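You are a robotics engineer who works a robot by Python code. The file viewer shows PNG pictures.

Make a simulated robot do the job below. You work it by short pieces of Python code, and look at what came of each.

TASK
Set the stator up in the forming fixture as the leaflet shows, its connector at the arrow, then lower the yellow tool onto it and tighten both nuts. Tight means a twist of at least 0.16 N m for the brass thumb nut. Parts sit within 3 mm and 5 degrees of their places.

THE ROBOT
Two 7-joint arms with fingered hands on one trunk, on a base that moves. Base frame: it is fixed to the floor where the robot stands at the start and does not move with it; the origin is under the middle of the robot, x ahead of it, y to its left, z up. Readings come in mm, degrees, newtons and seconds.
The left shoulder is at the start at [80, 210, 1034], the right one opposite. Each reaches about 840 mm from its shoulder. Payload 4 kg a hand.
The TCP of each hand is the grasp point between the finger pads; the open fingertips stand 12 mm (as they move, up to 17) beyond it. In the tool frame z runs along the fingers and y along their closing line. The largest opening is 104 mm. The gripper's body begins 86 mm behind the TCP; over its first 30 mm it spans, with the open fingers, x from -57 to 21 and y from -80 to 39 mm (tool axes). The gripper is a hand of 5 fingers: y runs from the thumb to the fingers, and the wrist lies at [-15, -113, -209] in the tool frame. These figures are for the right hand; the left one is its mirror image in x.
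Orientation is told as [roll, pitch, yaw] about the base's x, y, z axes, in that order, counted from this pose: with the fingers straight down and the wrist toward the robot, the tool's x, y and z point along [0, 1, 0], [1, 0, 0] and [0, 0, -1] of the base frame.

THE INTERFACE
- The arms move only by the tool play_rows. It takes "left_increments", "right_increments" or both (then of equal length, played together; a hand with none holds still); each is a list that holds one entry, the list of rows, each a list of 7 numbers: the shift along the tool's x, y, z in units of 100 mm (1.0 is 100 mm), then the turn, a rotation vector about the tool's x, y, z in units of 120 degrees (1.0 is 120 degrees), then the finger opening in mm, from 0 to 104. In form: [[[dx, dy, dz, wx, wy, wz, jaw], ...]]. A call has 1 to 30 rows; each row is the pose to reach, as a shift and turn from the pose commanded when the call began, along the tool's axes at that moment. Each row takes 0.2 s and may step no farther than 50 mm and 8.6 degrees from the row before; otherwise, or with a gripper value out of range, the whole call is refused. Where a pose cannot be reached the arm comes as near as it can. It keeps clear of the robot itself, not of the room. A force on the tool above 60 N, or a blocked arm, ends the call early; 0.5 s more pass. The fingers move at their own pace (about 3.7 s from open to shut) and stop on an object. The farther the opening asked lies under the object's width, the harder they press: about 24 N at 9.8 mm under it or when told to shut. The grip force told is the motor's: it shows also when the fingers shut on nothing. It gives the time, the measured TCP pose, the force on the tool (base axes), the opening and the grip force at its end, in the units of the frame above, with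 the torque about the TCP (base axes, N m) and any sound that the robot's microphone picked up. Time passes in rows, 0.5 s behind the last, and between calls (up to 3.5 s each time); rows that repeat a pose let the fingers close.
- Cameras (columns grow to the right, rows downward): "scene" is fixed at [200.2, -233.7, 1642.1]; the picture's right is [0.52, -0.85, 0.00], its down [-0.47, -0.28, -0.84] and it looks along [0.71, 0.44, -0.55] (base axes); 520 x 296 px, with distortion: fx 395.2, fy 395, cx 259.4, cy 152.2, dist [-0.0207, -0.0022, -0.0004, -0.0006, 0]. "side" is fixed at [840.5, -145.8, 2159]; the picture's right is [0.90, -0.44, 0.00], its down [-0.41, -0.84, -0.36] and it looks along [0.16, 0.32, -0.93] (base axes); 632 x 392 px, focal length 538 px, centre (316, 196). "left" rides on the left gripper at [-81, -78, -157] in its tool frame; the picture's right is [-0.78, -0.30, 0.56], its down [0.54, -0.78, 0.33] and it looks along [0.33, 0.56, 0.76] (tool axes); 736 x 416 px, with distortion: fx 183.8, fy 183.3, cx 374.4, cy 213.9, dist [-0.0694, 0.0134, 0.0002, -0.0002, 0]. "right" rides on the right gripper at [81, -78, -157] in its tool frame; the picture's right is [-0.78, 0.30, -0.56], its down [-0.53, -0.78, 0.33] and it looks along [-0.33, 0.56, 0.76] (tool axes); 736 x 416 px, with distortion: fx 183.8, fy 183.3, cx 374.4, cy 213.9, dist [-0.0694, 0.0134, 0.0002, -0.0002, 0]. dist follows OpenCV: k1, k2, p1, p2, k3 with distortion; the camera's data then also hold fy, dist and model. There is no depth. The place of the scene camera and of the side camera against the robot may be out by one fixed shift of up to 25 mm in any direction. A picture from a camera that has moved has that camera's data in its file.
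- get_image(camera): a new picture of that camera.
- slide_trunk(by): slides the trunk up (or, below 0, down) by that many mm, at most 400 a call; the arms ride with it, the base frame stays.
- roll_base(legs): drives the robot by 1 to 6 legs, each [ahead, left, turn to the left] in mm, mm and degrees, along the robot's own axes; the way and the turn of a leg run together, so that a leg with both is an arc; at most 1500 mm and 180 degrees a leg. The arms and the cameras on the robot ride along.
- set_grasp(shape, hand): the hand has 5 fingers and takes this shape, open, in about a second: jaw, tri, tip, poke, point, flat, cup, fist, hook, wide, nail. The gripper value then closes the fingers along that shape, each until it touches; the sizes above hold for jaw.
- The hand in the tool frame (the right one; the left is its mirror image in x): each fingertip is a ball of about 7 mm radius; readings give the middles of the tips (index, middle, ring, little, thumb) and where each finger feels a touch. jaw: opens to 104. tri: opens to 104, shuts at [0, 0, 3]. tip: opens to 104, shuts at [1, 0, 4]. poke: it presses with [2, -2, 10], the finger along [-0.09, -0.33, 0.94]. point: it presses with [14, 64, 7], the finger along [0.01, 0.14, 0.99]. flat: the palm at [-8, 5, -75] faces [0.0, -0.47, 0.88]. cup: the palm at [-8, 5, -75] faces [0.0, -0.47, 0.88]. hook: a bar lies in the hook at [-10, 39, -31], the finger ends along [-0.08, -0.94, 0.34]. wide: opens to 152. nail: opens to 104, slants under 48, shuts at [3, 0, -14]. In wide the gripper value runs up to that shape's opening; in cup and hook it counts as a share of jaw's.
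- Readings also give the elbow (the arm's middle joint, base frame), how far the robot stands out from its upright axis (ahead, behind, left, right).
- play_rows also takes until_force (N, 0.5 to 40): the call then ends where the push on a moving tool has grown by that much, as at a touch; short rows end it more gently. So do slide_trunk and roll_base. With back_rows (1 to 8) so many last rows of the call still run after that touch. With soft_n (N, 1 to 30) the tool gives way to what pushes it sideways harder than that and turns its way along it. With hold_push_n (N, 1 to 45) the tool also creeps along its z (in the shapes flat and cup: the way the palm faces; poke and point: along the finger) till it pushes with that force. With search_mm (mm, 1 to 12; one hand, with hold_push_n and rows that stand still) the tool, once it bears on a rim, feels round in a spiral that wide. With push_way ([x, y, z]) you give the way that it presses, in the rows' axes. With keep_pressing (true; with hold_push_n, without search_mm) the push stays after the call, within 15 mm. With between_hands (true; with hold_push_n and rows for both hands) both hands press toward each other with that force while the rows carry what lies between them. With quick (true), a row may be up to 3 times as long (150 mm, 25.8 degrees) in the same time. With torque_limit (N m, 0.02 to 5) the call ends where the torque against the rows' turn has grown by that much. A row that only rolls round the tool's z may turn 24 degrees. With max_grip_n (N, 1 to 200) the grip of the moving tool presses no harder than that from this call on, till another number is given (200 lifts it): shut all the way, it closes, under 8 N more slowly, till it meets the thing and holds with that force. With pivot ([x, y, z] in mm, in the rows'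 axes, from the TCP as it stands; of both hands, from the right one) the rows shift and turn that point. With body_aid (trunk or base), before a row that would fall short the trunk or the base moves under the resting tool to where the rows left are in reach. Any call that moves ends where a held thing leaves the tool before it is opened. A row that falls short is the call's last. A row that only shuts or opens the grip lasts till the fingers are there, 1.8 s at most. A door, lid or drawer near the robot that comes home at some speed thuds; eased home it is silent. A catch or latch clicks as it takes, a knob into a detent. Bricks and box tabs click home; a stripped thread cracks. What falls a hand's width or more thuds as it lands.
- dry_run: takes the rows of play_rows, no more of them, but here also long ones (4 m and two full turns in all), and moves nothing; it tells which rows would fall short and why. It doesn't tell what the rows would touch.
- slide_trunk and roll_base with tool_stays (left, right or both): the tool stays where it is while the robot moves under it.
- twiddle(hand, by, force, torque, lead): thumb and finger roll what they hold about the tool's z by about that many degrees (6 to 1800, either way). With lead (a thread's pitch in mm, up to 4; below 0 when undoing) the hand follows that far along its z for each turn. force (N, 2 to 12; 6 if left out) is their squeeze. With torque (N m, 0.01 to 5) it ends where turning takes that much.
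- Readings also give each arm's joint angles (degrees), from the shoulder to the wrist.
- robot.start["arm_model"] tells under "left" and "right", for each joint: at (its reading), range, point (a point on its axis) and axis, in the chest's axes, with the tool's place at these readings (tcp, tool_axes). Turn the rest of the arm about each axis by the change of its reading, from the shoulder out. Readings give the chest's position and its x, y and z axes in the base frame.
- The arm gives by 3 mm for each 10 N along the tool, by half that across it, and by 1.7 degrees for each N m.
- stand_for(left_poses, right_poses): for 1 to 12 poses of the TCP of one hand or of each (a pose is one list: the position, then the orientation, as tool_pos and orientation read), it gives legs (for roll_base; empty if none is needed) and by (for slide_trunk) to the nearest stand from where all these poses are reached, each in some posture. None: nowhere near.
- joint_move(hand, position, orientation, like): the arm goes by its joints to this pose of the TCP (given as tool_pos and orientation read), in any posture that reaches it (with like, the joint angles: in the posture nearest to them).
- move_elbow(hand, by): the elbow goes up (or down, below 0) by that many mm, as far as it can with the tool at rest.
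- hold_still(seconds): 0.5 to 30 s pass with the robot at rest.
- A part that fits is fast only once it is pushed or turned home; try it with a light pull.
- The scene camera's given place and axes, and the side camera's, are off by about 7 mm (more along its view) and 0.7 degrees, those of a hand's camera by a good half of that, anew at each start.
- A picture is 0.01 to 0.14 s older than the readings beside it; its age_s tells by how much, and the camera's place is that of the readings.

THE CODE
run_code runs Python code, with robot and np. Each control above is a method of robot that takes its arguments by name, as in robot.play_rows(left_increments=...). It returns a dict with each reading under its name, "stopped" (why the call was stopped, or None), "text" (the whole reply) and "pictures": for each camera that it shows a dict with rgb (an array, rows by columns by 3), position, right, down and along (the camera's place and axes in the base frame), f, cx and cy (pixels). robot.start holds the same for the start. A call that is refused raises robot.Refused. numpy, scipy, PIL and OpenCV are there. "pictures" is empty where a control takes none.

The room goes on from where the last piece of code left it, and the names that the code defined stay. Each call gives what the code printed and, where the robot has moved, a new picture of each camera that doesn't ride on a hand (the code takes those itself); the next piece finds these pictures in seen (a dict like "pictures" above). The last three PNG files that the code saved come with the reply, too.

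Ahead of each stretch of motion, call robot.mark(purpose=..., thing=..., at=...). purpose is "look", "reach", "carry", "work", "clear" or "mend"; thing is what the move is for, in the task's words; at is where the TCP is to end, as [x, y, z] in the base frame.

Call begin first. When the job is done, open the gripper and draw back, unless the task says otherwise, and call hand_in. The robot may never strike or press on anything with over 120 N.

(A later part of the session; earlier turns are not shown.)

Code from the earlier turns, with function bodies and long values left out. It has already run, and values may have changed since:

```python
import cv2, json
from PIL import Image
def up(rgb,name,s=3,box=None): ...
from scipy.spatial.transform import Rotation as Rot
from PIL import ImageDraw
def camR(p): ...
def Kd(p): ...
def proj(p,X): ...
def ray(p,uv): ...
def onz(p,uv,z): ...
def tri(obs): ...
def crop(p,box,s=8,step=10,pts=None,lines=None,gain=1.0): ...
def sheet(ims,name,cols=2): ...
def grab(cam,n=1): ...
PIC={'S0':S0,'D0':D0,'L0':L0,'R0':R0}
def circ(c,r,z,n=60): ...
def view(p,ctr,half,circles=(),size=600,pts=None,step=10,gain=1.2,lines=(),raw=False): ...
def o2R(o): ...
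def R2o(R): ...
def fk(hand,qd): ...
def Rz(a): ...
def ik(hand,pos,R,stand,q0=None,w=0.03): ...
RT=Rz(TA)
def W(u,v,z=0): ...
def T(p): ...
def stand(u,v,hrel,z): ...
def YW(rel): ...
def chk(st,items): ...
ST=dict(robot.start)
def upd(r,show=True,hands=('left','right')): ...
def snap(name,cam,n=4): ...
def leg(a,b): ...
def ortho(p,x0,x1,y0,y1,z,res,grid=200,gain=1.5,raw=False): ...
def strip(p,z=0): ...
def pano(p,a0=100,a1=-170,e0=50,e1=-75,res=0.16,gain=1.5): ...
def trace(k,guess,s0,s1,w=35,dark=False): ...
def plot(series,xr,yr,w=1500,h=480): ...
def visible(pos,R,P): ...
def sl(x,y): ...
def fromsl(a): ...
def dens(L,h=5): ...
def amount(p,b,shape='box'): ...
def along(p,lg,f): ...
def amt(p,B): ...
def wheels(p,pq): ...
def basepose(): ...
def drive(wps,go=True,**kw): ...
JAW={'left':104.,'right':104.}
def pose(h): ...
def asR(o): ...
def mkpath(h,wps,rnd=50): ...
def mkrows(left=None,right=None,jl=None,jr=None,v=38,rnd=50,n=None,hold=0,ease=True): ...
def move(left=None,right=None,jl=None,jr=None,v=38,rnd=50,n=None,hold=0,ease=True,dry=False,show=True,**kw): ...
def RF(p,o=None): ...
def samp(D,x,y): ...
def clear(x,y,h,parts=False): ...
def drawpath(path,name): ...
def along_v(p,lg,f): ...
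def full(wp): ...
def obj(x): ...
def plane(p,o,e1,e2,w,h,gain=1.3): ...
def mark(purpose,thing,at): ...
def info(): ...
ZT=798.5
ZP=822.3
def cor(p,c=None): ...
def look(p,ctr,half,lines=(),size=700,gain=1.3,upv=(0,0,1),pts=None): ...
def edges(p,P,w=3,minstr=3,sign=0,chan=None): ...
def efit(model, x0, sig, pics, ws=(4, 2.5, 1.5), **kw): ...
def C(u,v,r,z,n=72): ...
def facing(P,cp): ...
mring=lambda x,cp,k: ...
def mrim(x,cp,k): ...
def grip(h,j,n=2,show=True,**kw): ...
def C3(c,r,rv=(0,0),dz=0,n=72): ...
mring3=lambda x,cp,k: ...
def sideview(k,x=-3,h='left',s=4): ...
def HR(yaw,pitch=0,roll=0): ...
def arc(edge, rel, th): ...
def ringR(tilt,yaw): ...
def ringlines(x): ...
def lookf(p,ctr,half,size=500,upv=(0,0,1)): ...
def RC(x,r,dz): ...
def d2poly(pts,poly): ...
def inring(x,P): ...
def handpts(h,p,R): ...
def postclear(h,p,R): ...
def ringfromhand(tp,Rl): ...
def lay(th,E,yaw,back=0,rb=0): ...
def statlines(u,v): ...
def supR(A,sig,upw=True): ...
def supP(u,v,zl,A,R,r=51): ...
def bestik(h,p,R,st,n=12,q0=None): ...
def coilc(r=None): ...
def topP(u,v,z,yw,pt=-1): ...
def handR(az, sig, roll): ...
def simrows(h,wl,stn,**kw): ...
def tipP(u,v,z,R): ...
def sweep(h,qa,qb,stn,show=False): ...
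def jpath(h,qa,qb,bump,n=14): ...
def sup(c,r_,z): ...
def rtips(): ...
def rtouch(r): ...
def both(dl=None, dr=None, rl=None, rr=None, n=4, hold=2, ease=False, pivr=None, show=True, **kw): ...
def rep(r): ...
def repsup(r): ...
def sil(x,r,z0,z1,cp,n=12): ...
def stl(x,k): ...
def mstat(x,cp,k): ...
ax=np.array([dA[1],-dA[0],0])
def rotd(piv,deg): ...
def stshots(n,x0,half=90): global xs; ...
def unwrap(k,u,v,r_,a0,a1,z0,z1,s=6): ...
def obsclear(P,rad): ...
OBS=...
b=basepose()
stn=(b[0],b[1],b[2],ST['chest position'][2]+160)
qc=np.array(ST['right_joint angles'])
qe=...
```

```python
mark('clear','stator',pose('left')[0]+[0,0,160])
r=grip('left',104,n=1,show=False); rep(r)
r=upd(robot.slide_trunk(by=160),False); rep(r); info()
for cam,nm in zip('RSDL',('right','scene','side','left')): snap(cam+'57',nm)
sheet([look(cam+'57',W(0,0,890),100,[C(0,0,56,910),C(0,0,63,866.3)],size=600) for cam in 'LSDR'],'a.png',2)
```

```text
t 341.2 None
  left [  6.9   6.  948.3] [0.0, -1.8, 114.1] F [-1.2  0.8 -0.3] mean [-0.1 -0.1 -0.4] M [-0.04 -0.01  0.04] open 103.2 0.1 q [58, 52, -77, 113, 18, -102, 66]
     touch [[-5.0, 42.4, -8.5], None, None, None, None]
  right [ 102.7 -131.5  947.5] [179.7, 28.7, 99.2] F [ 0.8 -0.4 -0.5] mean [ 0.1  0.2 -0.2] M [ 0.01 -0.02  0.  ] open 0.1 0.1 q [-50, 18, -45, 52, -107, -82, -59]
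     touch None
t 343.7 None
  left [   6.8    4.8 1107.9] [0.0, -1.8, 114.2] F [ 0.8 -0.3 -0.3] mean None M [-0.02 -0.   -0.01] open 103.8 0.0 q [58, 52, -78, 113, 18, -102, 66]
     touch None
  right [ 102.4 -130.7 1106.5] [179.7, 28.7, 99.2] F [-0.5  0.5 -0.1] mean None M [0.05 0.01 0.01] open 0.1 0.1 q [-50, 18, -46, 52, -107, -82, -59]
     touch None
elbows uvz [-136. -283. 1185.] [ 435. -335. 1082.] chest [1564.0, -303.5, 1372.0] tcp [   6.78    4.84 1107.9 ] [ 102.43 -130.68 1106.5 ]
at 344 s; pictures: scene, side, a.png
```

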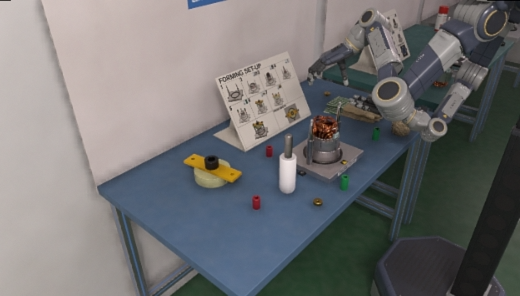

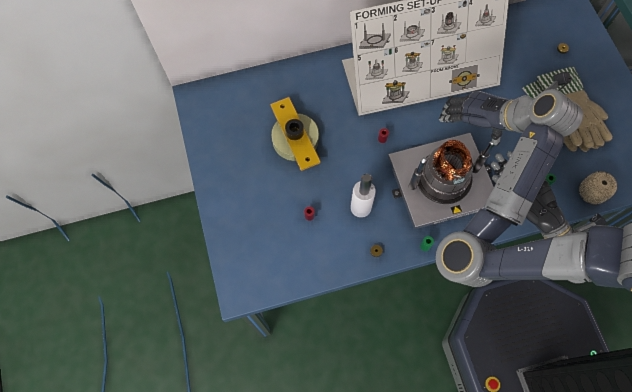

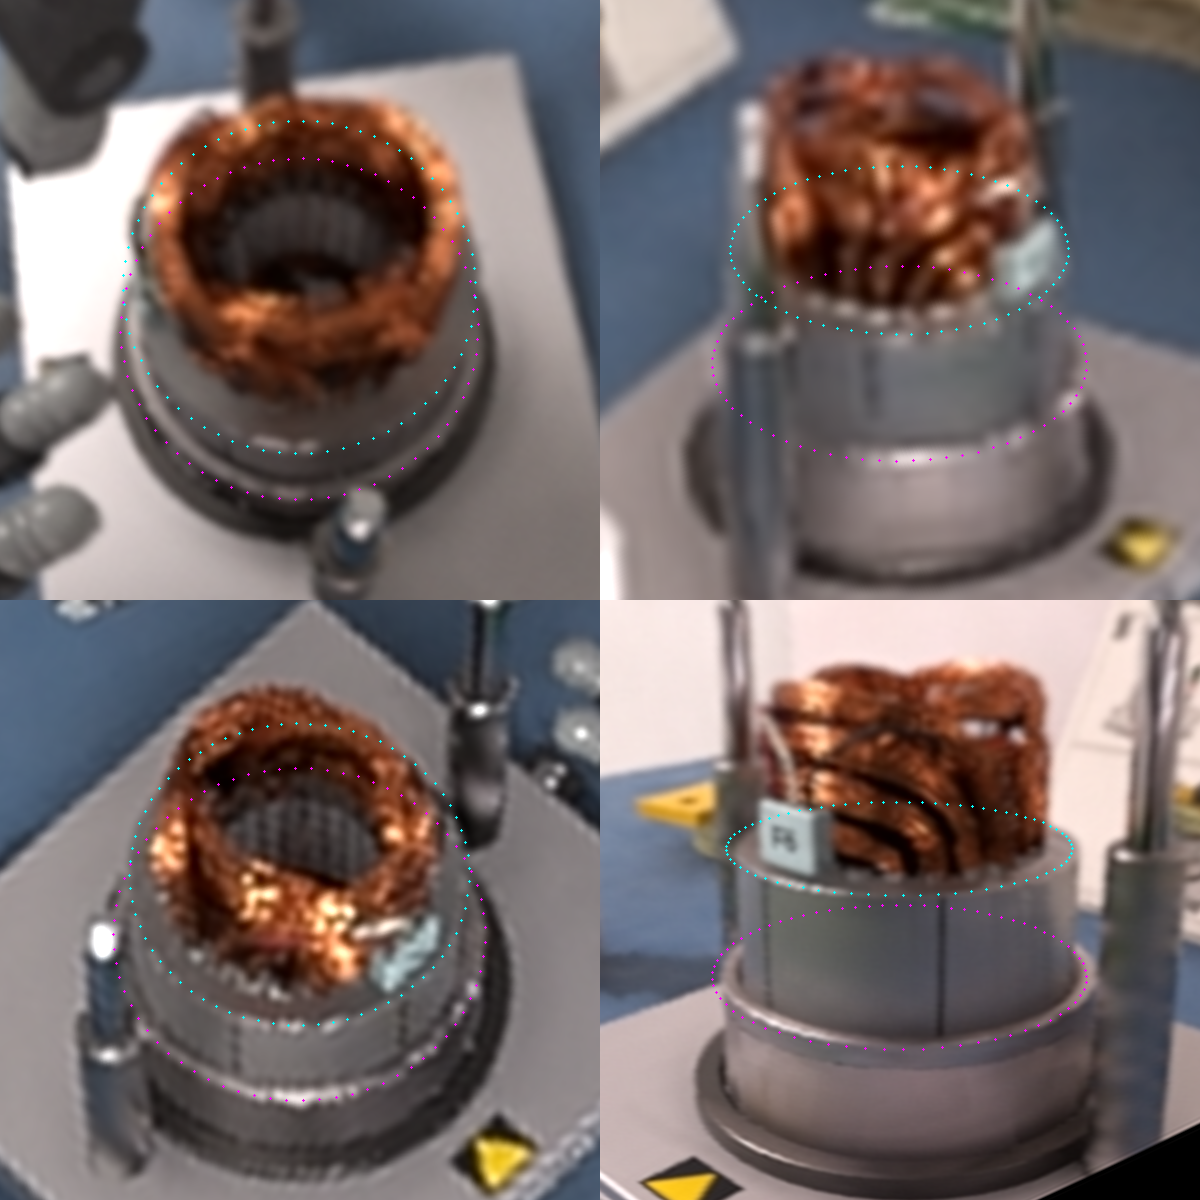

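```python
MC=np.array([-234.2,-14.4])
mark('reach','mandrel',W(*MC,985))
r=upd(robot.set_grasp(shape='tri',hand='left'),False); JAW['left']=104; print(r['left_fingertips'])
stn=(*basepose(),ST['chest position'][2]); qc=np.array(ST['right_joint angles'])
qe,e,pts=ik('right',W(300,-80,1000),HR(25,0),stn,np.array([5,0,-40,113,-9,-77,13.]))
wr=jpath('right',qc,qe,[0]*7,10); n_=len(wr)
wr2=[(p_+RT@np.array([20,-45,15])*np.sin(np.pi*((i+1)/n_)**0.6),R_) for i,(p_,R_) in enumerate(wr)]
wl=[(W(-190,-14,1095),HR(35,0)),(W(*MC,1040),HR(35,0))]
r=move(left=wl,right=wr2,jl=56,v=44,rnd=30,dry=True)
if 'every row is in reach' in r['text']:
    r=move(left=wl,right=wr2,jl=56,v=44,rnd=30,show=False); rep(r); info(); print(r['left_fingertips'])
    for cam,nm in zip('RSDL',('right','scene','side','left')): snap(cam+'58',nm)
    sheet([look(cam+'58',W(*MC,980),90,[C(*MC,12,1011),C(*MC,27,932.7),C(*MC,12,932.7)],size=560) for cam in 'LSD'],'a.png',3)
    look('R58',W(55,320,935),240,size=1400,gain=1.0).crop((0,150,1400,1250)).save('b.png')
```

```text
[[-8.6, 58.8, 3.3], [8.6, 58.5, 3.7], [26.3, -7.6, -52.1], [37.3, -8.0, -54.5], [-0.5, -60.0, 1.9]]
   tcp [ 156.  -83. 1089.] tip [ 112.  -19. 1016.] wrist [ 164. -303.  998.] elbow [ 452. -333. 1081.] 15
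   tcp [ 207.  -50. 1063.] tip [153.   6. 990.] wrist [ 173. -281. 1020.] elbow [ 463. -336. 1079.] 31
   tcp [ 252.  -31. 1035.] tip [188.  19. 967.] wrist [ 186. -260. 1043.] elbow [ 474. -341. 1077.] 58
   tcp [ 289.  -26. 1006.] tip [216.  25. 949.] wrist [ 202. -239. 1067.] elbow [ 483. -347. 1075.] 78
   tcp [315. -30. 981.] tip [235.  25. 937.] wrist [ 222. -220. 1091.] elbow [ 490. -355. 1074.] 66
   tcp [328. -40. 963.] tip [248.  23. 935.] wrist [ 246. -203. 1115.] elbow [ 497. -364. 1073.] 65
   tcp [331. -53. 954.] tip [255.  20. 942.] wrist [ 272. -190. 1139.] elbow [ 501. -373. 1072.] 77
   tcp [325. -64. 957.] tip [259.  19. 958.] wrist [ 300. -181. 1163.] elbow [ 504. -383. 1072.] 103
   tcp [313. -74. 972.] tip [262.  19. 984.] wrist [ 331. -176. 1186.] elbow [ 504. -393. 1071.] 139
   tcp [ 300.  -80. 1000.] tip [ 266.   19. 1018.] wrist [ 361. -176. 1209.] elbow [ 503. -403. 1072.] 142
27 rows; every row is in reach
left fingertips at the last pose, as now bent (base frame): [[1125.0, 293.0, 1038.0], [1109.0, 285.0, 1037.0], [1122.0, 217.0, 1092.0], [1112.0, 212.0, 1096.0], [1167.0, 182.0, 1039.0]]
right fingertips at the last pose, as now bent (base frame): [[1619.0, 165.0, 1020.0], [1637.0, 183.0, 1018.0], [1660.0, 179.0, 1022.0], [1687.0, 162.0, 1031.0], [1600.0, 121.0, 1046.0]]
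t 351.1 None
  left [-232.2  -14.8 1040.7] [0.0, 0.0, 114.7] F [-0.3 -0.2  0.1] mean None M [-0.02  0.01 -0.01] open 55.4 0.1 q [89, 50, -76, 91, 32, -69, 30]
     touch None
  right [298.8 -81.8 998.3] [0.1, -0.3, 104.9] F [-0.5 -0.5 -0.2] mean None M [ 0.01 -0.03  0.01] open 0.1 0.0 q [-18, 0, -12, 113, -3, -76, 5]
     touch None
elbows uvz [-161. -410. 1179.] [ 501. -409. 1074.] chest [1565.0, -306.2, 1373.3] tcp [-232.18  -14.77 1040.7 ] [298.8  -81.79 998.3 ]
[[-8.0, 35.0, 3.2], [9.2, 35.3, 4.8], [25.0, -7.2, -55.1], [36.4, -8.2, -61.3], [0.5, -35.9, 3.4]]
at 351 s; pictures: scene, side, a.png, b.png
```

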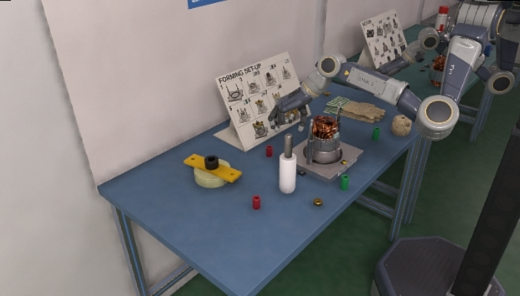

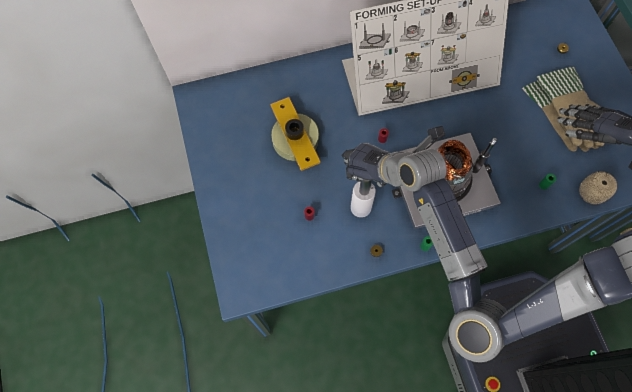

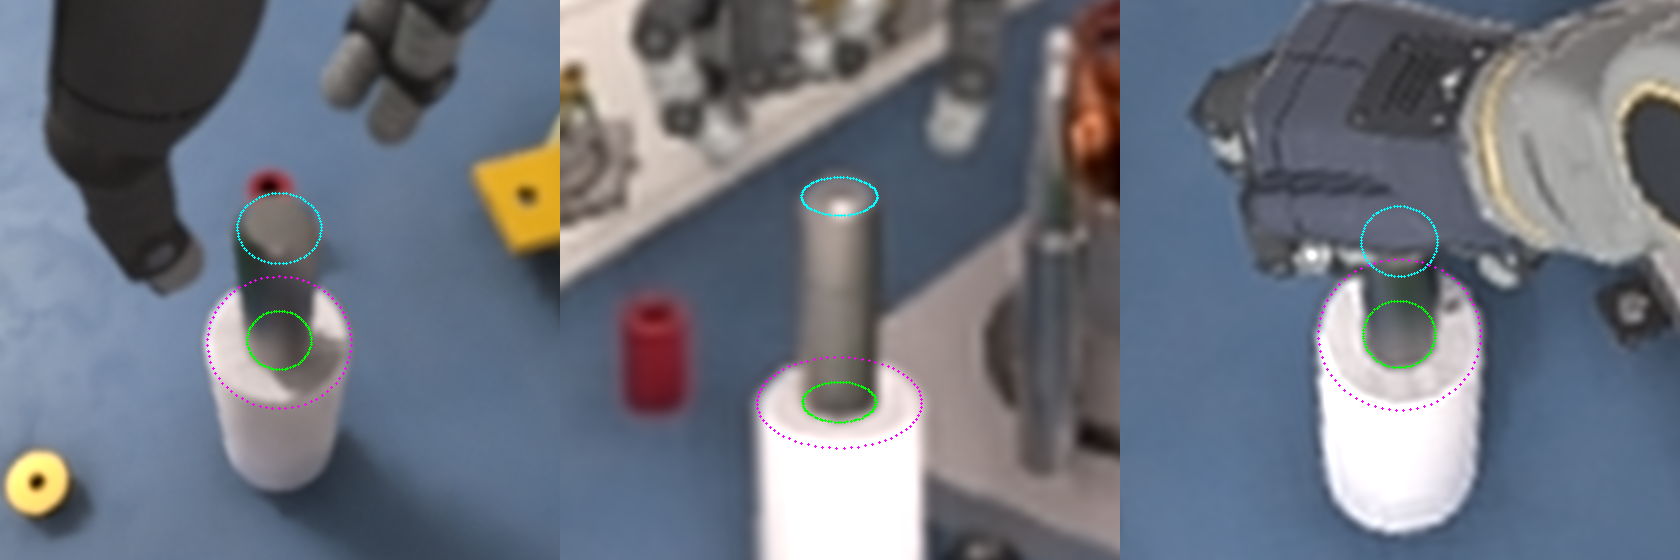

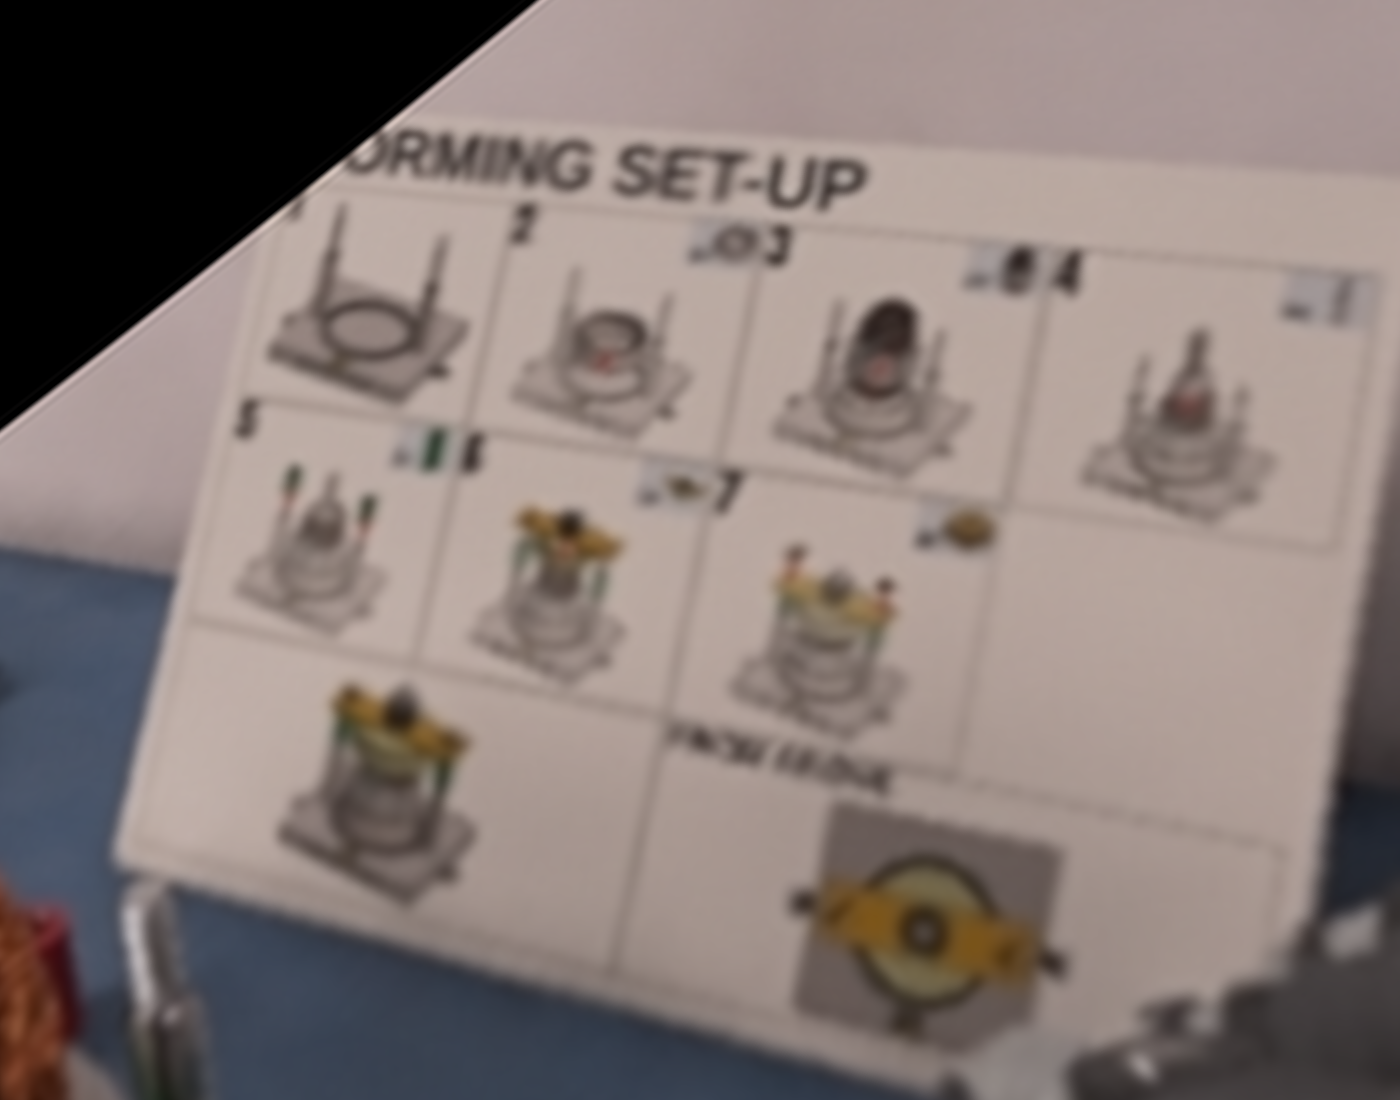

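```python
Rm_=HR(35,0)
r=move([(W(-233.8,-14.8,1015),Rm_),(W(-233.8,-14.8,988),Rm_)],v=10,rnd=10,show=False); rep(r)
if 'left_touch' not in r:
    r=grip('left',0,n=3,show=False); rep(r); print(r['left_fingertips'])
    mark('carry','mandrel',W(0,0,1012))
    p0=pose('left')[0]; r=move([(p0+[0,0,18],Rm_)],v=6,hold=3,show=False); rep(r); print(r['left_fingertips'])
for cam,nm in zip('RSDL',('right','scene','side','left')): snap(cam+'59',nm)
dz=pose('left')[0][2]-988
sheet([look(cam+'59',W(*MC,920),140,[C(*MC,12,1011+dz),C(*MC,27,932.7+dz),C(*MC,27,810+dz)],size=560) for cam in 'LSR'],'a.png',3)
```

```text
t 352.9 None
  left [-234.6  -14.   987.2] [0.1, 0.0, 114.7] F [-0.3  0.2 -0.7] mean None M [0.02 0.01 0.02] open 55.4 0.1 q [90, 46, -80, 86, 28, -61, 29]
     touch None
  right [298.9 -81.7 998.2] [0.1, -0.3, 104.9] F [ 0.4 -0.3  0.1] mean None M [ 0.02 -0.01  0.  ] open 0.1 0.1 q [-18, 0, -12, 113, -3, -76, 5]
     touch None
t 355.6 None
  left [-234.6  -14.2  987.3] [0.0, -0.1, 114.7] F [0.5 0.6 0.1] mean [ 0.2 -0.1  0. ] M [ 0.03 -0.02  0.03] open 15.0 24.2 q [90, 46, -80, 86, 28, -61, 29]
     touch [[-6.9, 9.8, 3.7], [8.4, 10.1, 3.1], None, None, [-0.7, -13.7, 2.9]]
  right [298.8 -81.8 998.3] [0.1, -0.3, 104.9] F [0.1 0.  0.1] mean [ 0.2 -0.  -0.1] M [ 0.01 -0.02 -0.04] open 0.1 0.1 q [-18, 0, -12, 113, -3, -76, 5]
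     touch None
[[-10.3, 14.1, 3.8], [9.8, 14.2, 3.5], [24.5, -7.4, -62.3], [36.0, -7.8, -68.3], [-0.3, -17.6, 2.9]]
t 357.3 None
  left [-235.5  -14.1 1005.5] [0.1, 0.3, 115.5] F [ 0.5  0.3 -7.4] mean [-0.2 -0.1 -7.6] M [ 0.02 -0.01  0.01] open 14.4 24.1 q [90, 47, -78, 88, 29, -64, 29]
     touch [[-8.2, 9.4, 3.6], [8.0, 10.1, 4.0], None, None, [0.4, -13.1, 3.2]]
  right [298.2 -81.4 998.5] [0.1, -0.3, 104.9] F [ 0.1 -0.4  0.2] mean [-0.5  0.  -0.1] M [-0.    0.01  0.01] open 0.1 0.0 q [-18, 0, -12, 113, -3, -76, 5]
     touch None
[[-10.5, 12.9, 3.3], [10.0, 14.4, 4.6], [24.9, -4.8, -64.6], [37.0, -6.3, -69.7], [-0.3, -17.6, 2.9]]
at 357 s; pictures: scene, side, a.png
```

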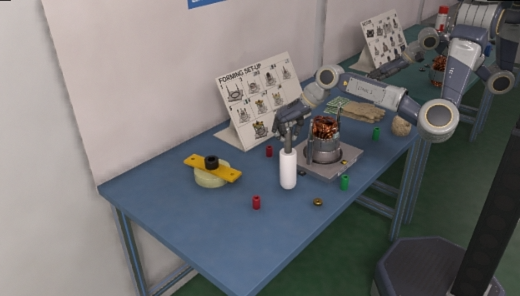

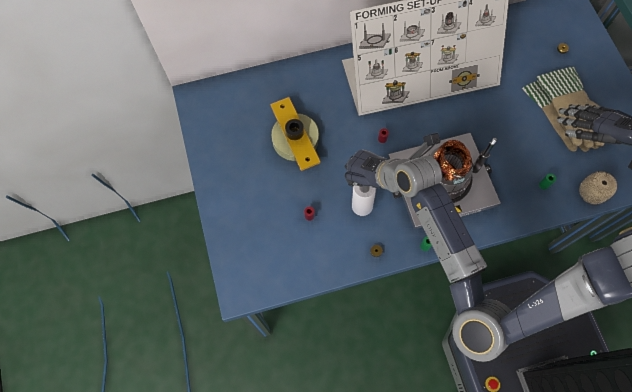

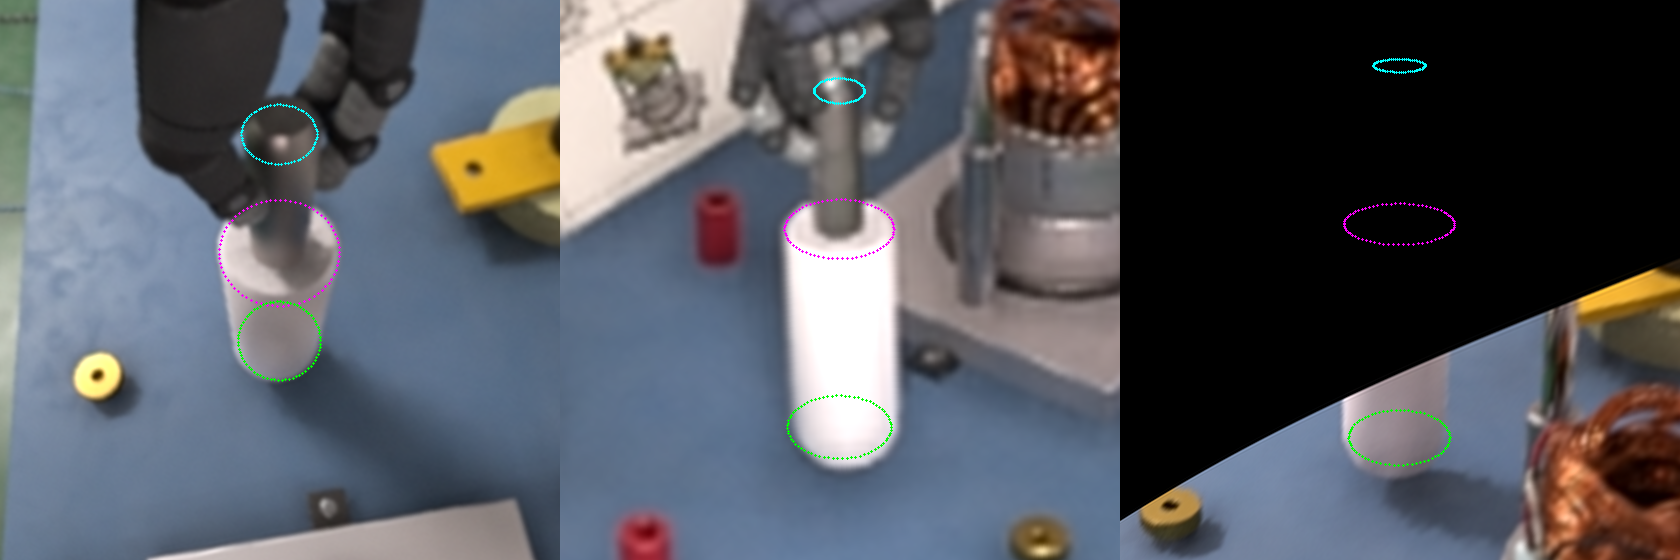

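```python
Rm_=HR(20,0); pin=W(0,0,1166)-Rm_@[0,-1.3,0]
wl=[(W(-225,-35,1110),HR(33,0)),(W(-125,-85,1182),HR(28,0)),(W(-20,-55,1184),HR(22,0)),(pin+[0,0,10],Rm_),(pin,Rm_)]
r=move(wl+[(pin-[0,0,158],Rm_)],v=30,rnd=35,dry=True)
if 'every row is in reach' in r['text']:
    r=move(wl,v=26,rnd=35,show=False); rep(r); info()
    for cam,nm in zip('RSDL',('right','scene','side','left')): snap(cam+'60',nm)
    dz=pose('left')[0][2]-987.3
    sheet([look(cam+'60',W(0,0,1010),130,[C(0,0,27,932.7+dz),C(0,0,27,810+dz),C(0,0,45,959),C(0,0,56,910)],size=560) for cam in 'LSD'],'a.png',3)
```

```text
22 rows; every row is in reach
left fingertips at the last pose, as now bent (base frame): [[1383.0, 223.0, 1004.0], [1362.0, 221.0, 1004.0], [1351.0, 199.0, 1073.0], [1339.0, 196.0, 1078.0], [1377.0, 191.0, 1005.0]]
t 361.7 None
  left [   1.4   -0.7 1165.4] [0.0, 0.0, 99.4] F [ 0.2  0.  -7.7] mean None M [-0.    0.01  0.01] open 14.1 24.2 q [63, 64, -71, 116, 39, -98, 55]
     touch [[-6.5, 10.5, 3.9], [6.4, 9.9, 4.2], None, None, [1.4, -13.1, 3.0]]
  right [298.4 -81.4 998.4] [0.1, -0.3, 104.9] F [-0.1  0.5  0.5] mean None M [-0.01  0.01  0.  ] open 0.1 0.0 q [-18, 0, -12, 113, -3, -76, 5]
     touch None
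elbows uvz [-174. -287. 1238.] [ 501. -409. 1074.] chest [1565.1, -303.4, 1373.5] tcp [   1.37   -0.69 1165.4 ] [298.43 -81.45 998.4 ]
at 362 s; pictures: scene, side, a.png
```

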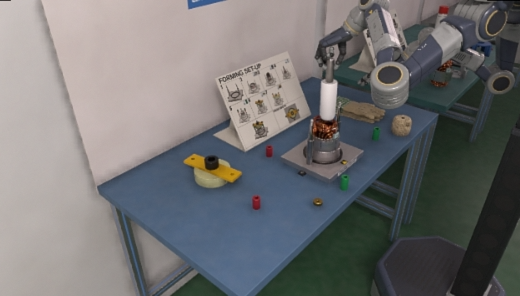

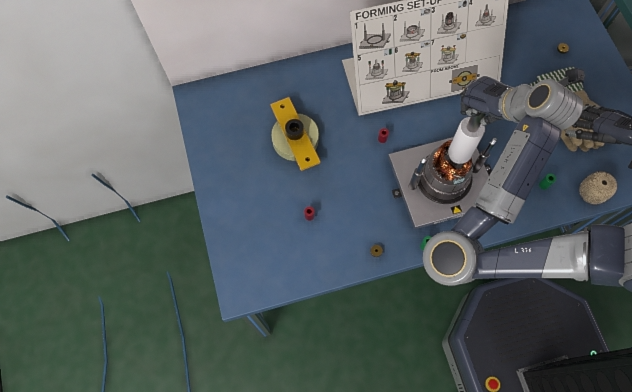

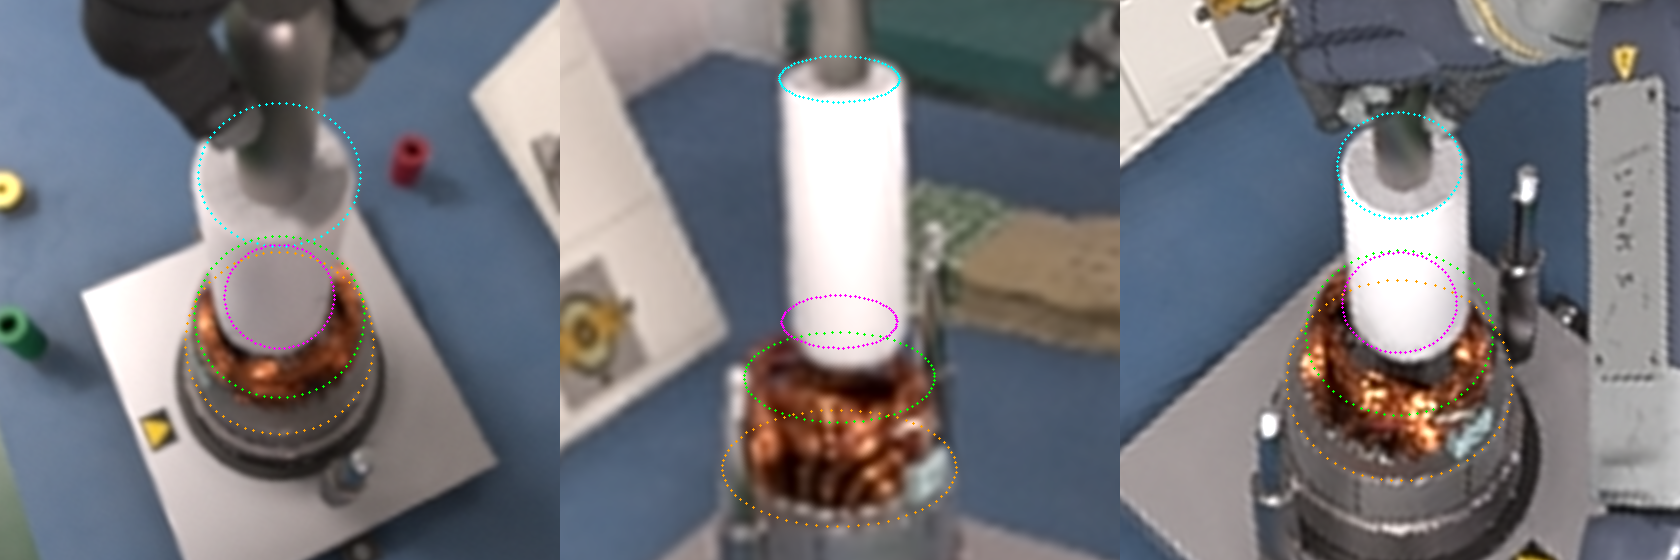

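```python
Rm2=RT@Rot.from_euler('x',1.3,degrees=True).as_matrix()@RT.T@HR(20,0)
r=move([(W(1,0,1158),Rm2),(W(0.5,0.5,1002),Rm2)],n=30,rnd=3,ease=False,until_force=5.5,show=False); rep(r)
for cam,nm in zip('RSDL',('right','scene','side','left')): snap(cam+'61',nm)
dz=23.8
sheet([look(cam+'61',W(0,0,950),110,[C(0,0,27,932.7+dz),C(0,0,12,1011+dz),C(0,0,56,910)],size=560) for cam in 'LSD'],'a.png',3)
```

```text
t 368.8 stopped in row 30 (left hand): the force on the tool changed by as much as was asked; the commanded pose now lies on the row's line, as far along as the tool got
  left [  -1.3    1.6 1012.7] [-0.5, -1.4, 99.9] F [ 0.5 -0.  -6.1] mean None M [-0.03 -0.02 -0.02] open 14.6 24.4 q [76, 47, -98, 108, 16, -74, 56]
     touch [[-6.9, 8.9, 4.6], [7.8, 8.7, 6.2], None, None, [0.8, -14.0, 2.4]]
  right [298.4 -79.4 998.7] [0.1, -0.2, 104.9] F [0.6 0.3 0.8] mean None M [ 0.    0.   -0.03] open 0.1 0.2 q [-18, 0, -12, 113, -3, -76, 5]
     touch None
at 369 s; pictures: scene, side, a.png
```

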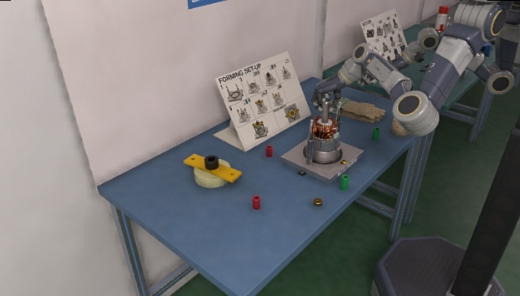

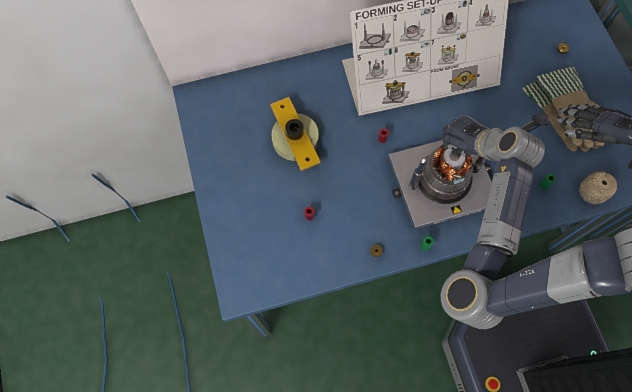

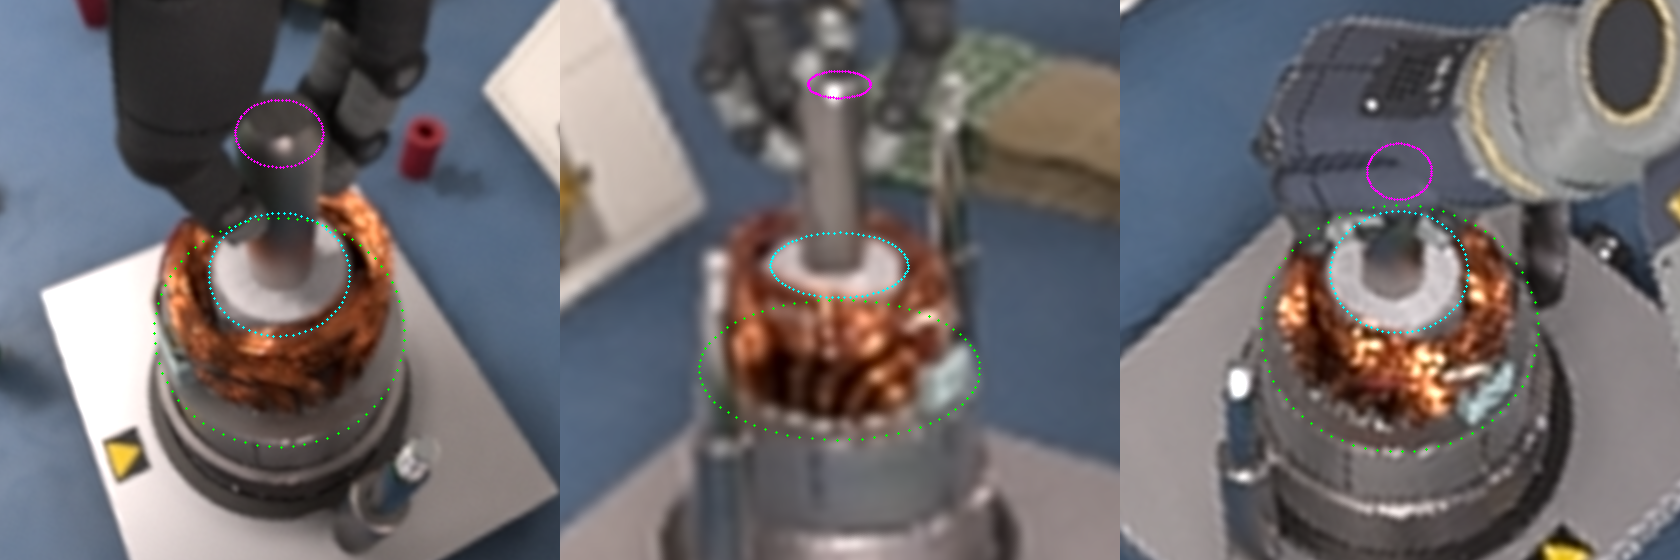

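```python
r=upd(robot.play_rows(left_increments=[[[0,0,0.02,0,0,0,0],[0,0,0.035,0,0,0,0]]]),False); rep(r)
mark('clear','mandrel',W(0,0,1065))
r=grip('left',52,n=1,show=False); rep(r)
G1=np.array([-105.4,-158.2]); G2=np.array([258.2,-85.6])
for k in('D61','S61','L61'):
    pass
sheet([look(k,W(*G,830),40,[C(*G,12,848.4),C(*G,12,ZT)],size=330) for G,ks in((G1,('D61','S61','L61','R33')),(G2,('D41','S61','R61','R33'))) for k in ks],'a.png',4)
stn=(*basepose(),ST['chest position'][2]); QL=ST['left_joint angles']; QR=ST['right_joint angles']
chk(stn,[('g1','left',W(*G1,839),YW(0)),('g1 over','left',W(-88,0,1060),YW(-25)),('g1 on','left',W(-88,0,964),YW(-25)),('g2','right',W(*G2,839),YW(30)),('g2 over','right',W(88,0,1060),YW(50)),('g2 on','right',W(88,0,964),YW(50))])
```

```text
t 369.5 None
  left [  -0.6    1.8 1012. ] [-0.6, -1.7, 99.9] F [ 0.5 -0.3  0.9] mean None M [-0.02  0.01 -0.02] open 14.6 24.3 q [76, 47, -98, 108, 15, -73, 56]
     touch [[-6.8, 9.8, 4.1], [6.3, 10.0, 5.8], None, None, [1.8, -13.0, 2.3]]
  right [299.6 -81.4 999.4] [0.1, -0.3, 104.9] F [0.3 0.2 0.4] mean None M [-0.02  0.03  0.01] open 0.1 0.0 q [-18, 0, -12, 113, -3, -76, 5]
     touch None
t 372.2 None
  left [  -0.4    1.6 1012.4] [-0.6, -1.6, 99.9] F [-0.8  0.8  0.5] mean [ 0.1  0.2 -0.9] M [-0.01  0.01 -0.04] open 52.4 0.1 q [76, 47, -98, 108, 15, -74, 56]
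     touch None
  right [299.5 -81.4 999.4] [0.1, -0.3, 104.9] F [ 0.7 -1.1 -0.2] mean [0.1 0.2 0. ] M [-0.03 -0.02 -0.01] open 0.1 0.0 q [-18, 0, -12, 113, -3, -76, 5]
     touch None
g1         left [ 107.   63. -142.   90.   10.  -12.   50.] err 0.0 elbow [-186. -486. 1249.]
g1 over    left [ 84.  53. -76.  93.  69. -69. -26.] err 0.1 elbow [-167. -386. 1190.]
g1 on      left [ 86.  46. -85.  83.  66. -57. -35.] err 0.1 elbow [-144. -397. 1164.]
g2         right [-21.  -1. -15.  83.  -6. -45.   9.] err 0.0 elbow [ 506. -418. 1073.]
g2 over    right [-35.  42. -14.  71.  11. -75.  -1.] err 0.0 elbow [ 389. -238. 1138.]
g2 on      right [-35.  36. -15.  61.  11. -60.  -3.] err 0.0 elbow [ 405. -259. 1119.]
at 372 s; pictures: scene, side, a.png
```

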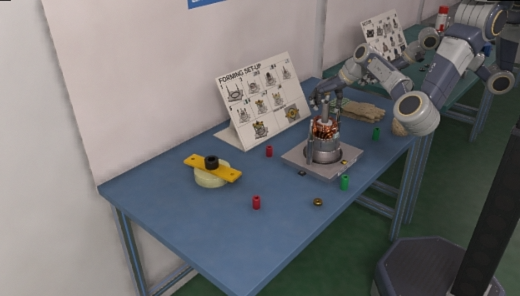

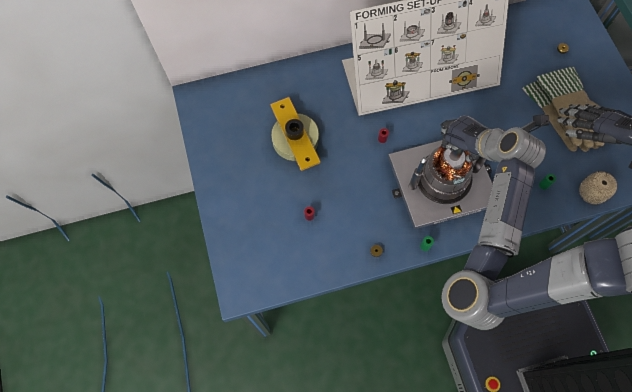

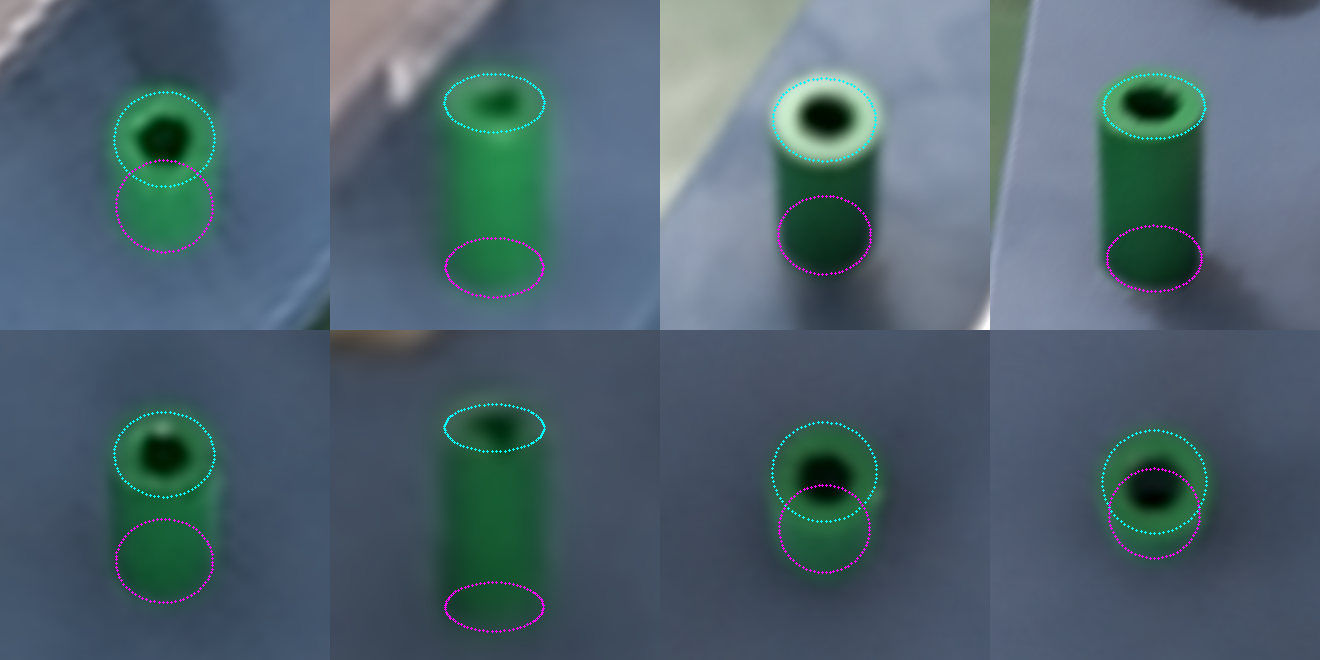

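```python
mark('reach','green spacers',W(*G1,839))
r=upd(robot.set_grasp(shape='tri',hand='right'),False); JAW['right']=104
RL,RR=HR(0,0),HR(30,0)
wl=[(W(0,0,1075),HR(20,0)),(W(-70,-135,1060),HR(10,0)),(W(*G1,930),RL),(W(*G1,872),RL)]; wr=[(W(*G2,930),RR),(W(*G2,872),RR)]
r=move(left=wl+[(W(*G1,839),RL)],right=wr+[(W(*G2,839),RR)],jl=48,jr=48,v=34,rnd=30,dry=True)
def shots(n,cams='RSDL'):
    for cam in cams: snap(cam+str(n),{'R':'right','S':'scene','D':'side','L':'left'}[cam])
if 'every row is in reach' in r['text']:
    r=move(left=wl,right=wr,jl=48,jr=48,v=32,rnd=30,show=False); rep(r)
    r=move(left=[(W(*G1,862),RL),(W(*G1,839),RL)],right=[(W(*G2,862),RR),(W(*G2,839),RR)],v=12,rnd=5,show=False); rep(r)
    shots(62)
    sheet([look(k,W(*G,830),70,[C(*G,12.5,848.4),C(*G,12.5,ZT)],size=500) for G,k in((G1,'L62'),(G2,'R62'))],'a.png',2)
```

```text
16 rows; every row is in reach
left fingertips at the last pose, as now bent (base frame): [[1257.0, 101.0, 831.0], [1239.0, 104.0, 831.0], [1217.0, 67.0, 890.0], [1205.0, 68.0, 897.0], [1237.0, 36.0, 832.0]]
right fingertips at the last pose, as now bent (base frame): [[1583.0, 133.0, 837.0], [1599.0, 141.0, 835.0], [1638.0, 82.0, 891.0], [1651.0, 85.0, 895.0], [1621.0, 26.0, 835.0]]
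t 376.8 None
  left [-103.4 -160.7  869.1] [-0.1, 0.3, 80.0] F [-0.1 -0.   0.9] mean None M [ 0.01  0.02 -0.01] open 47.3 0.0 q [107, 68, -142, 97, 9, -15, 55]
     touch None
  right [258.3 -86.8 871.7] [0.0, 0.0, 110.3] F [ 0.1  0.4 -0.2] mean None M [0.03 0.01 0.01] open 47.4 0.0 q [-21, -2, -15, 90, -4, -51, 7]
     touch None
t 378.1 None
  left [-105.1 -155.3  838.5] [0.2, -0.1, 80.0] F [ 0.2 -0.4  0.8] mean None M [ 0.   -0.02  0.  ] open 47.3 0.1 q [107, 63, -142, 90, 7, -13, 53]
     touch None
  right [257.3 -84.2 838.8] [0.0, 0.1, 109.8] F [-0.8  0.4  0.5] mean None M [-0.01  0.02  0.  ] open 47.4 0.1 q [-21, -2, -15, 83, -6, -45, 9]
     touch None
at 378 s; pictures: scene, side, a.png
```

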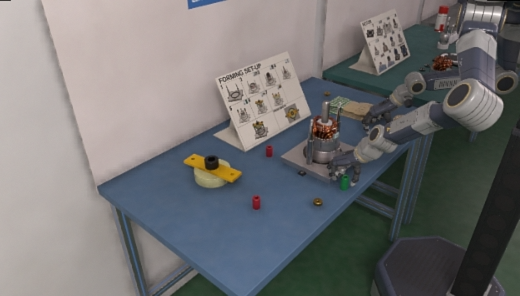

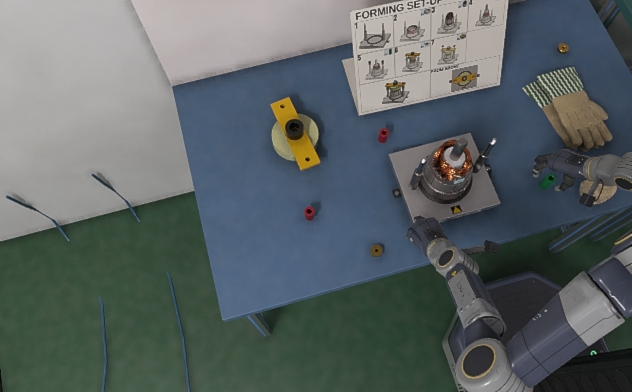

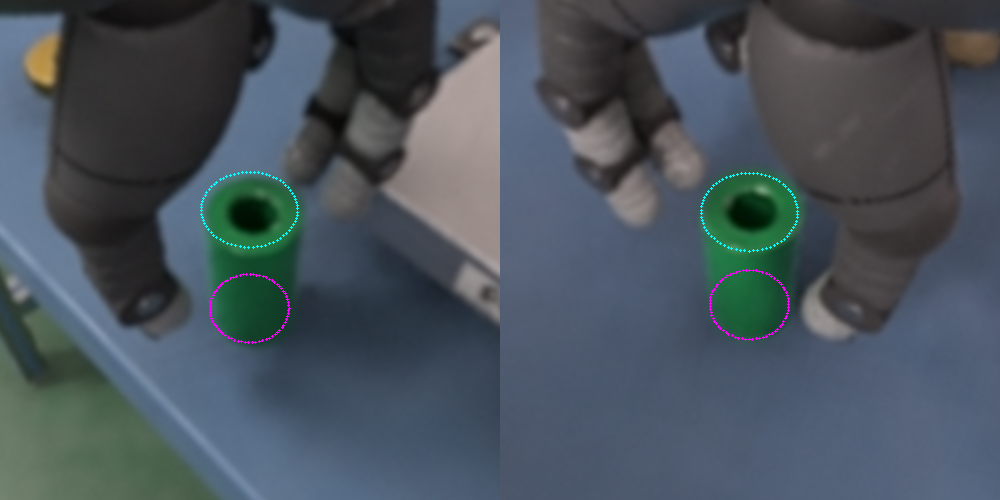

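```python
def grip2(jl,jr,n=1,**kw):
    r=upd(robot.play_rows(left_increments=[[[0,0,0,0,0,0,jl]]*n],right_increments=[[[0,0,0,0,0,0,jr]]*n],**kw),False); JAW['left']=jl; JAW['right']=jr; rep(r); return r
r=grip2(0,0,2,max_grip_n=14); print(r['left_fingertips'],r['right_fingertips'])
P1=np.array([-88.4,-0.4]); P2=np.array([87.9,-0.4])
if r['left_opening']>10 and r['right_opening']>10:
    mark('carry','green spacers',W(*P1,964))
    RL,RR=HR(-25,0),HR(50,0)
    wl=[(W(-108,-152,990),HR(-8,0)),(W(-96,-70,1064),HR(-20,0)),(W(*P1,1054)+RL@[0,1.3,0],RL)]
    wr=[(W(245,-78,950),HR(35,0)),(W(155,-32,1064),HR(45,0)),(W(*P2,1054)+RR@[0,1.3,0],RR)]
    r=move(left=wl,right=wr,v=30,rnd=35,dry=True)
    if 'every row is in reach' in r['text']:
        r=move(left=wl,right=wr,v=30,rnd=35,show=False); rep(r); shots(63)
        sheet([look(k,W(*P,1010),60,[C(*P,12.5,1014),C(*P,5,1002),C(*P,12.5,1064)],size=420) for P in(P1,P2) for k in('L63','R63','S63','D63')],'a.png',4)
```

```text
t 380.6 None
  left [-105.2 -155.7  838.8] [0.2, -0.1, 80.0] F [0.2 0.  0. ] mean [ 0.1 -0.   0.3] M [ 0.   -0.01  0.02] open 16.0 10.0 q [107, 63, -142, 90, 7, -13, 53]
     touch [[-6.0, 10.4, 3.5], [5.3, 7.2, 4.2], None, None, [0.5, -14.9, 3.3]]
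  right [257.3 -84.2 838.8] [0.0, 0.1, 109.8] F [-0.3  0.4  1.1] mean [-0.  0.  0.] M [-0.03  0.    0.  ] open 15.8 13.8 q [-21, -2, -15, 83, -6, -45, 9]
     touch [[4.9, 9.6, 3.9], [-8.4, 11.4, 3.4], None, None, [-1.1, -13.4, 2.9]]
[[-9.5, 13.9, 4.0], [8.7, 10.3, 3.4], [23.6, -8.2, -61.9], [35.7, -8.2, -67.4], [0.9, -20.5, 3.0]] [[8.4, 12.2, 4.0], [-9.5, 15.2, 3.7], [-24.6, -5.6, -63.1], [-36.7, -6.8, -68.8], [-0.5, -19.0, 3.3]]
14 rows; left hand would fall short: row 8 (row 8: the arm would meet the robot's body; short by 3.0 mm and 0.0 degrees; another posture of the arm reaches the last pose; with body_aid the robot looks for a place from which the rows are in reach)
left fingertips at the last pose, as now bent (base frame): [[1301.0, 230.0, 1049.0], [1284.0, 238.0, 1049.0], [1262.0, 232.0, 1115.0], [1251.0, 238.0, 1120.0], [1274.0, 207.0, 1050.0]]
right fingertips at the last pose, as now bent (base frame): [[1446.0, 198.0, 1050.0], [1458.0, 212.0, 1050.0], [1483.0, 205.0, 1118.0], [1493.0, 212.0, 1123.0], [1472.0, 180.0, 1051.0]]
at 381 s; pictures: scene, side
```

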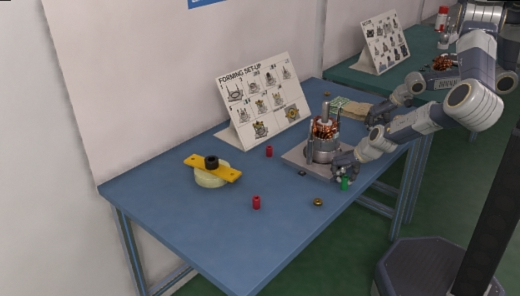

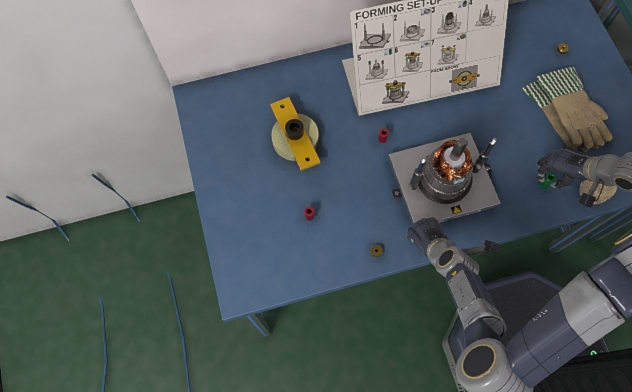

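```python
wl=[(W(-135,-135,915),HR(-6,0)),(W(-155,-50,1010),HR(-15,0)),(W(-125,-5,1066),HR(-22,0)),(W(*P1,1055)+RL@[0,2,0],RL)]
r=move(left=wl,right=wr,v=30,rnd=25,dry=True)
if 'every row is in reach' in r['text']:
    r=move(left=wl,right=wr,v=30,rnd=25,show=False); rep(r); shots(63)
    sheet([look(k,W(*P,1010),60,[C(*P,12.5,1014),C(*P,5,1002),C(*P,12.5,1064)],size=420) for P in(P1,P2) for k in('L63','R63','S63','D63')],'a.png',4)
```

```text
14 rows; left hand would fall short: row 9 (row 9: the arm would meet the robot's body; short by 3.0 mm and 0.0 degrees; another posture of the arm reaches the last pose; with body_aid the robot looks for a place from which the rows are in reach)
left fingertips at the last pose, as now bent (base frame): [[1301.0, 230.0, 1050.0], [1285.0, 238.0, 1050.0], [1262.0, 232.0, 1116.0], [1252.0, 238.0, 1121.0], [1274.0, 208.0, 1051.0]]
right fingertips at the last pose, as now bent (base frame): [[1446.0, 198.0, 1050.0], [1458.0, 212.0, 1050.0], [1483.0, 205.0, 1118.0], [1493.0, 212.0, 1123.0], [1472.0, 180.0, 1051.0]]
at 381 s; pictures: scene, side
```

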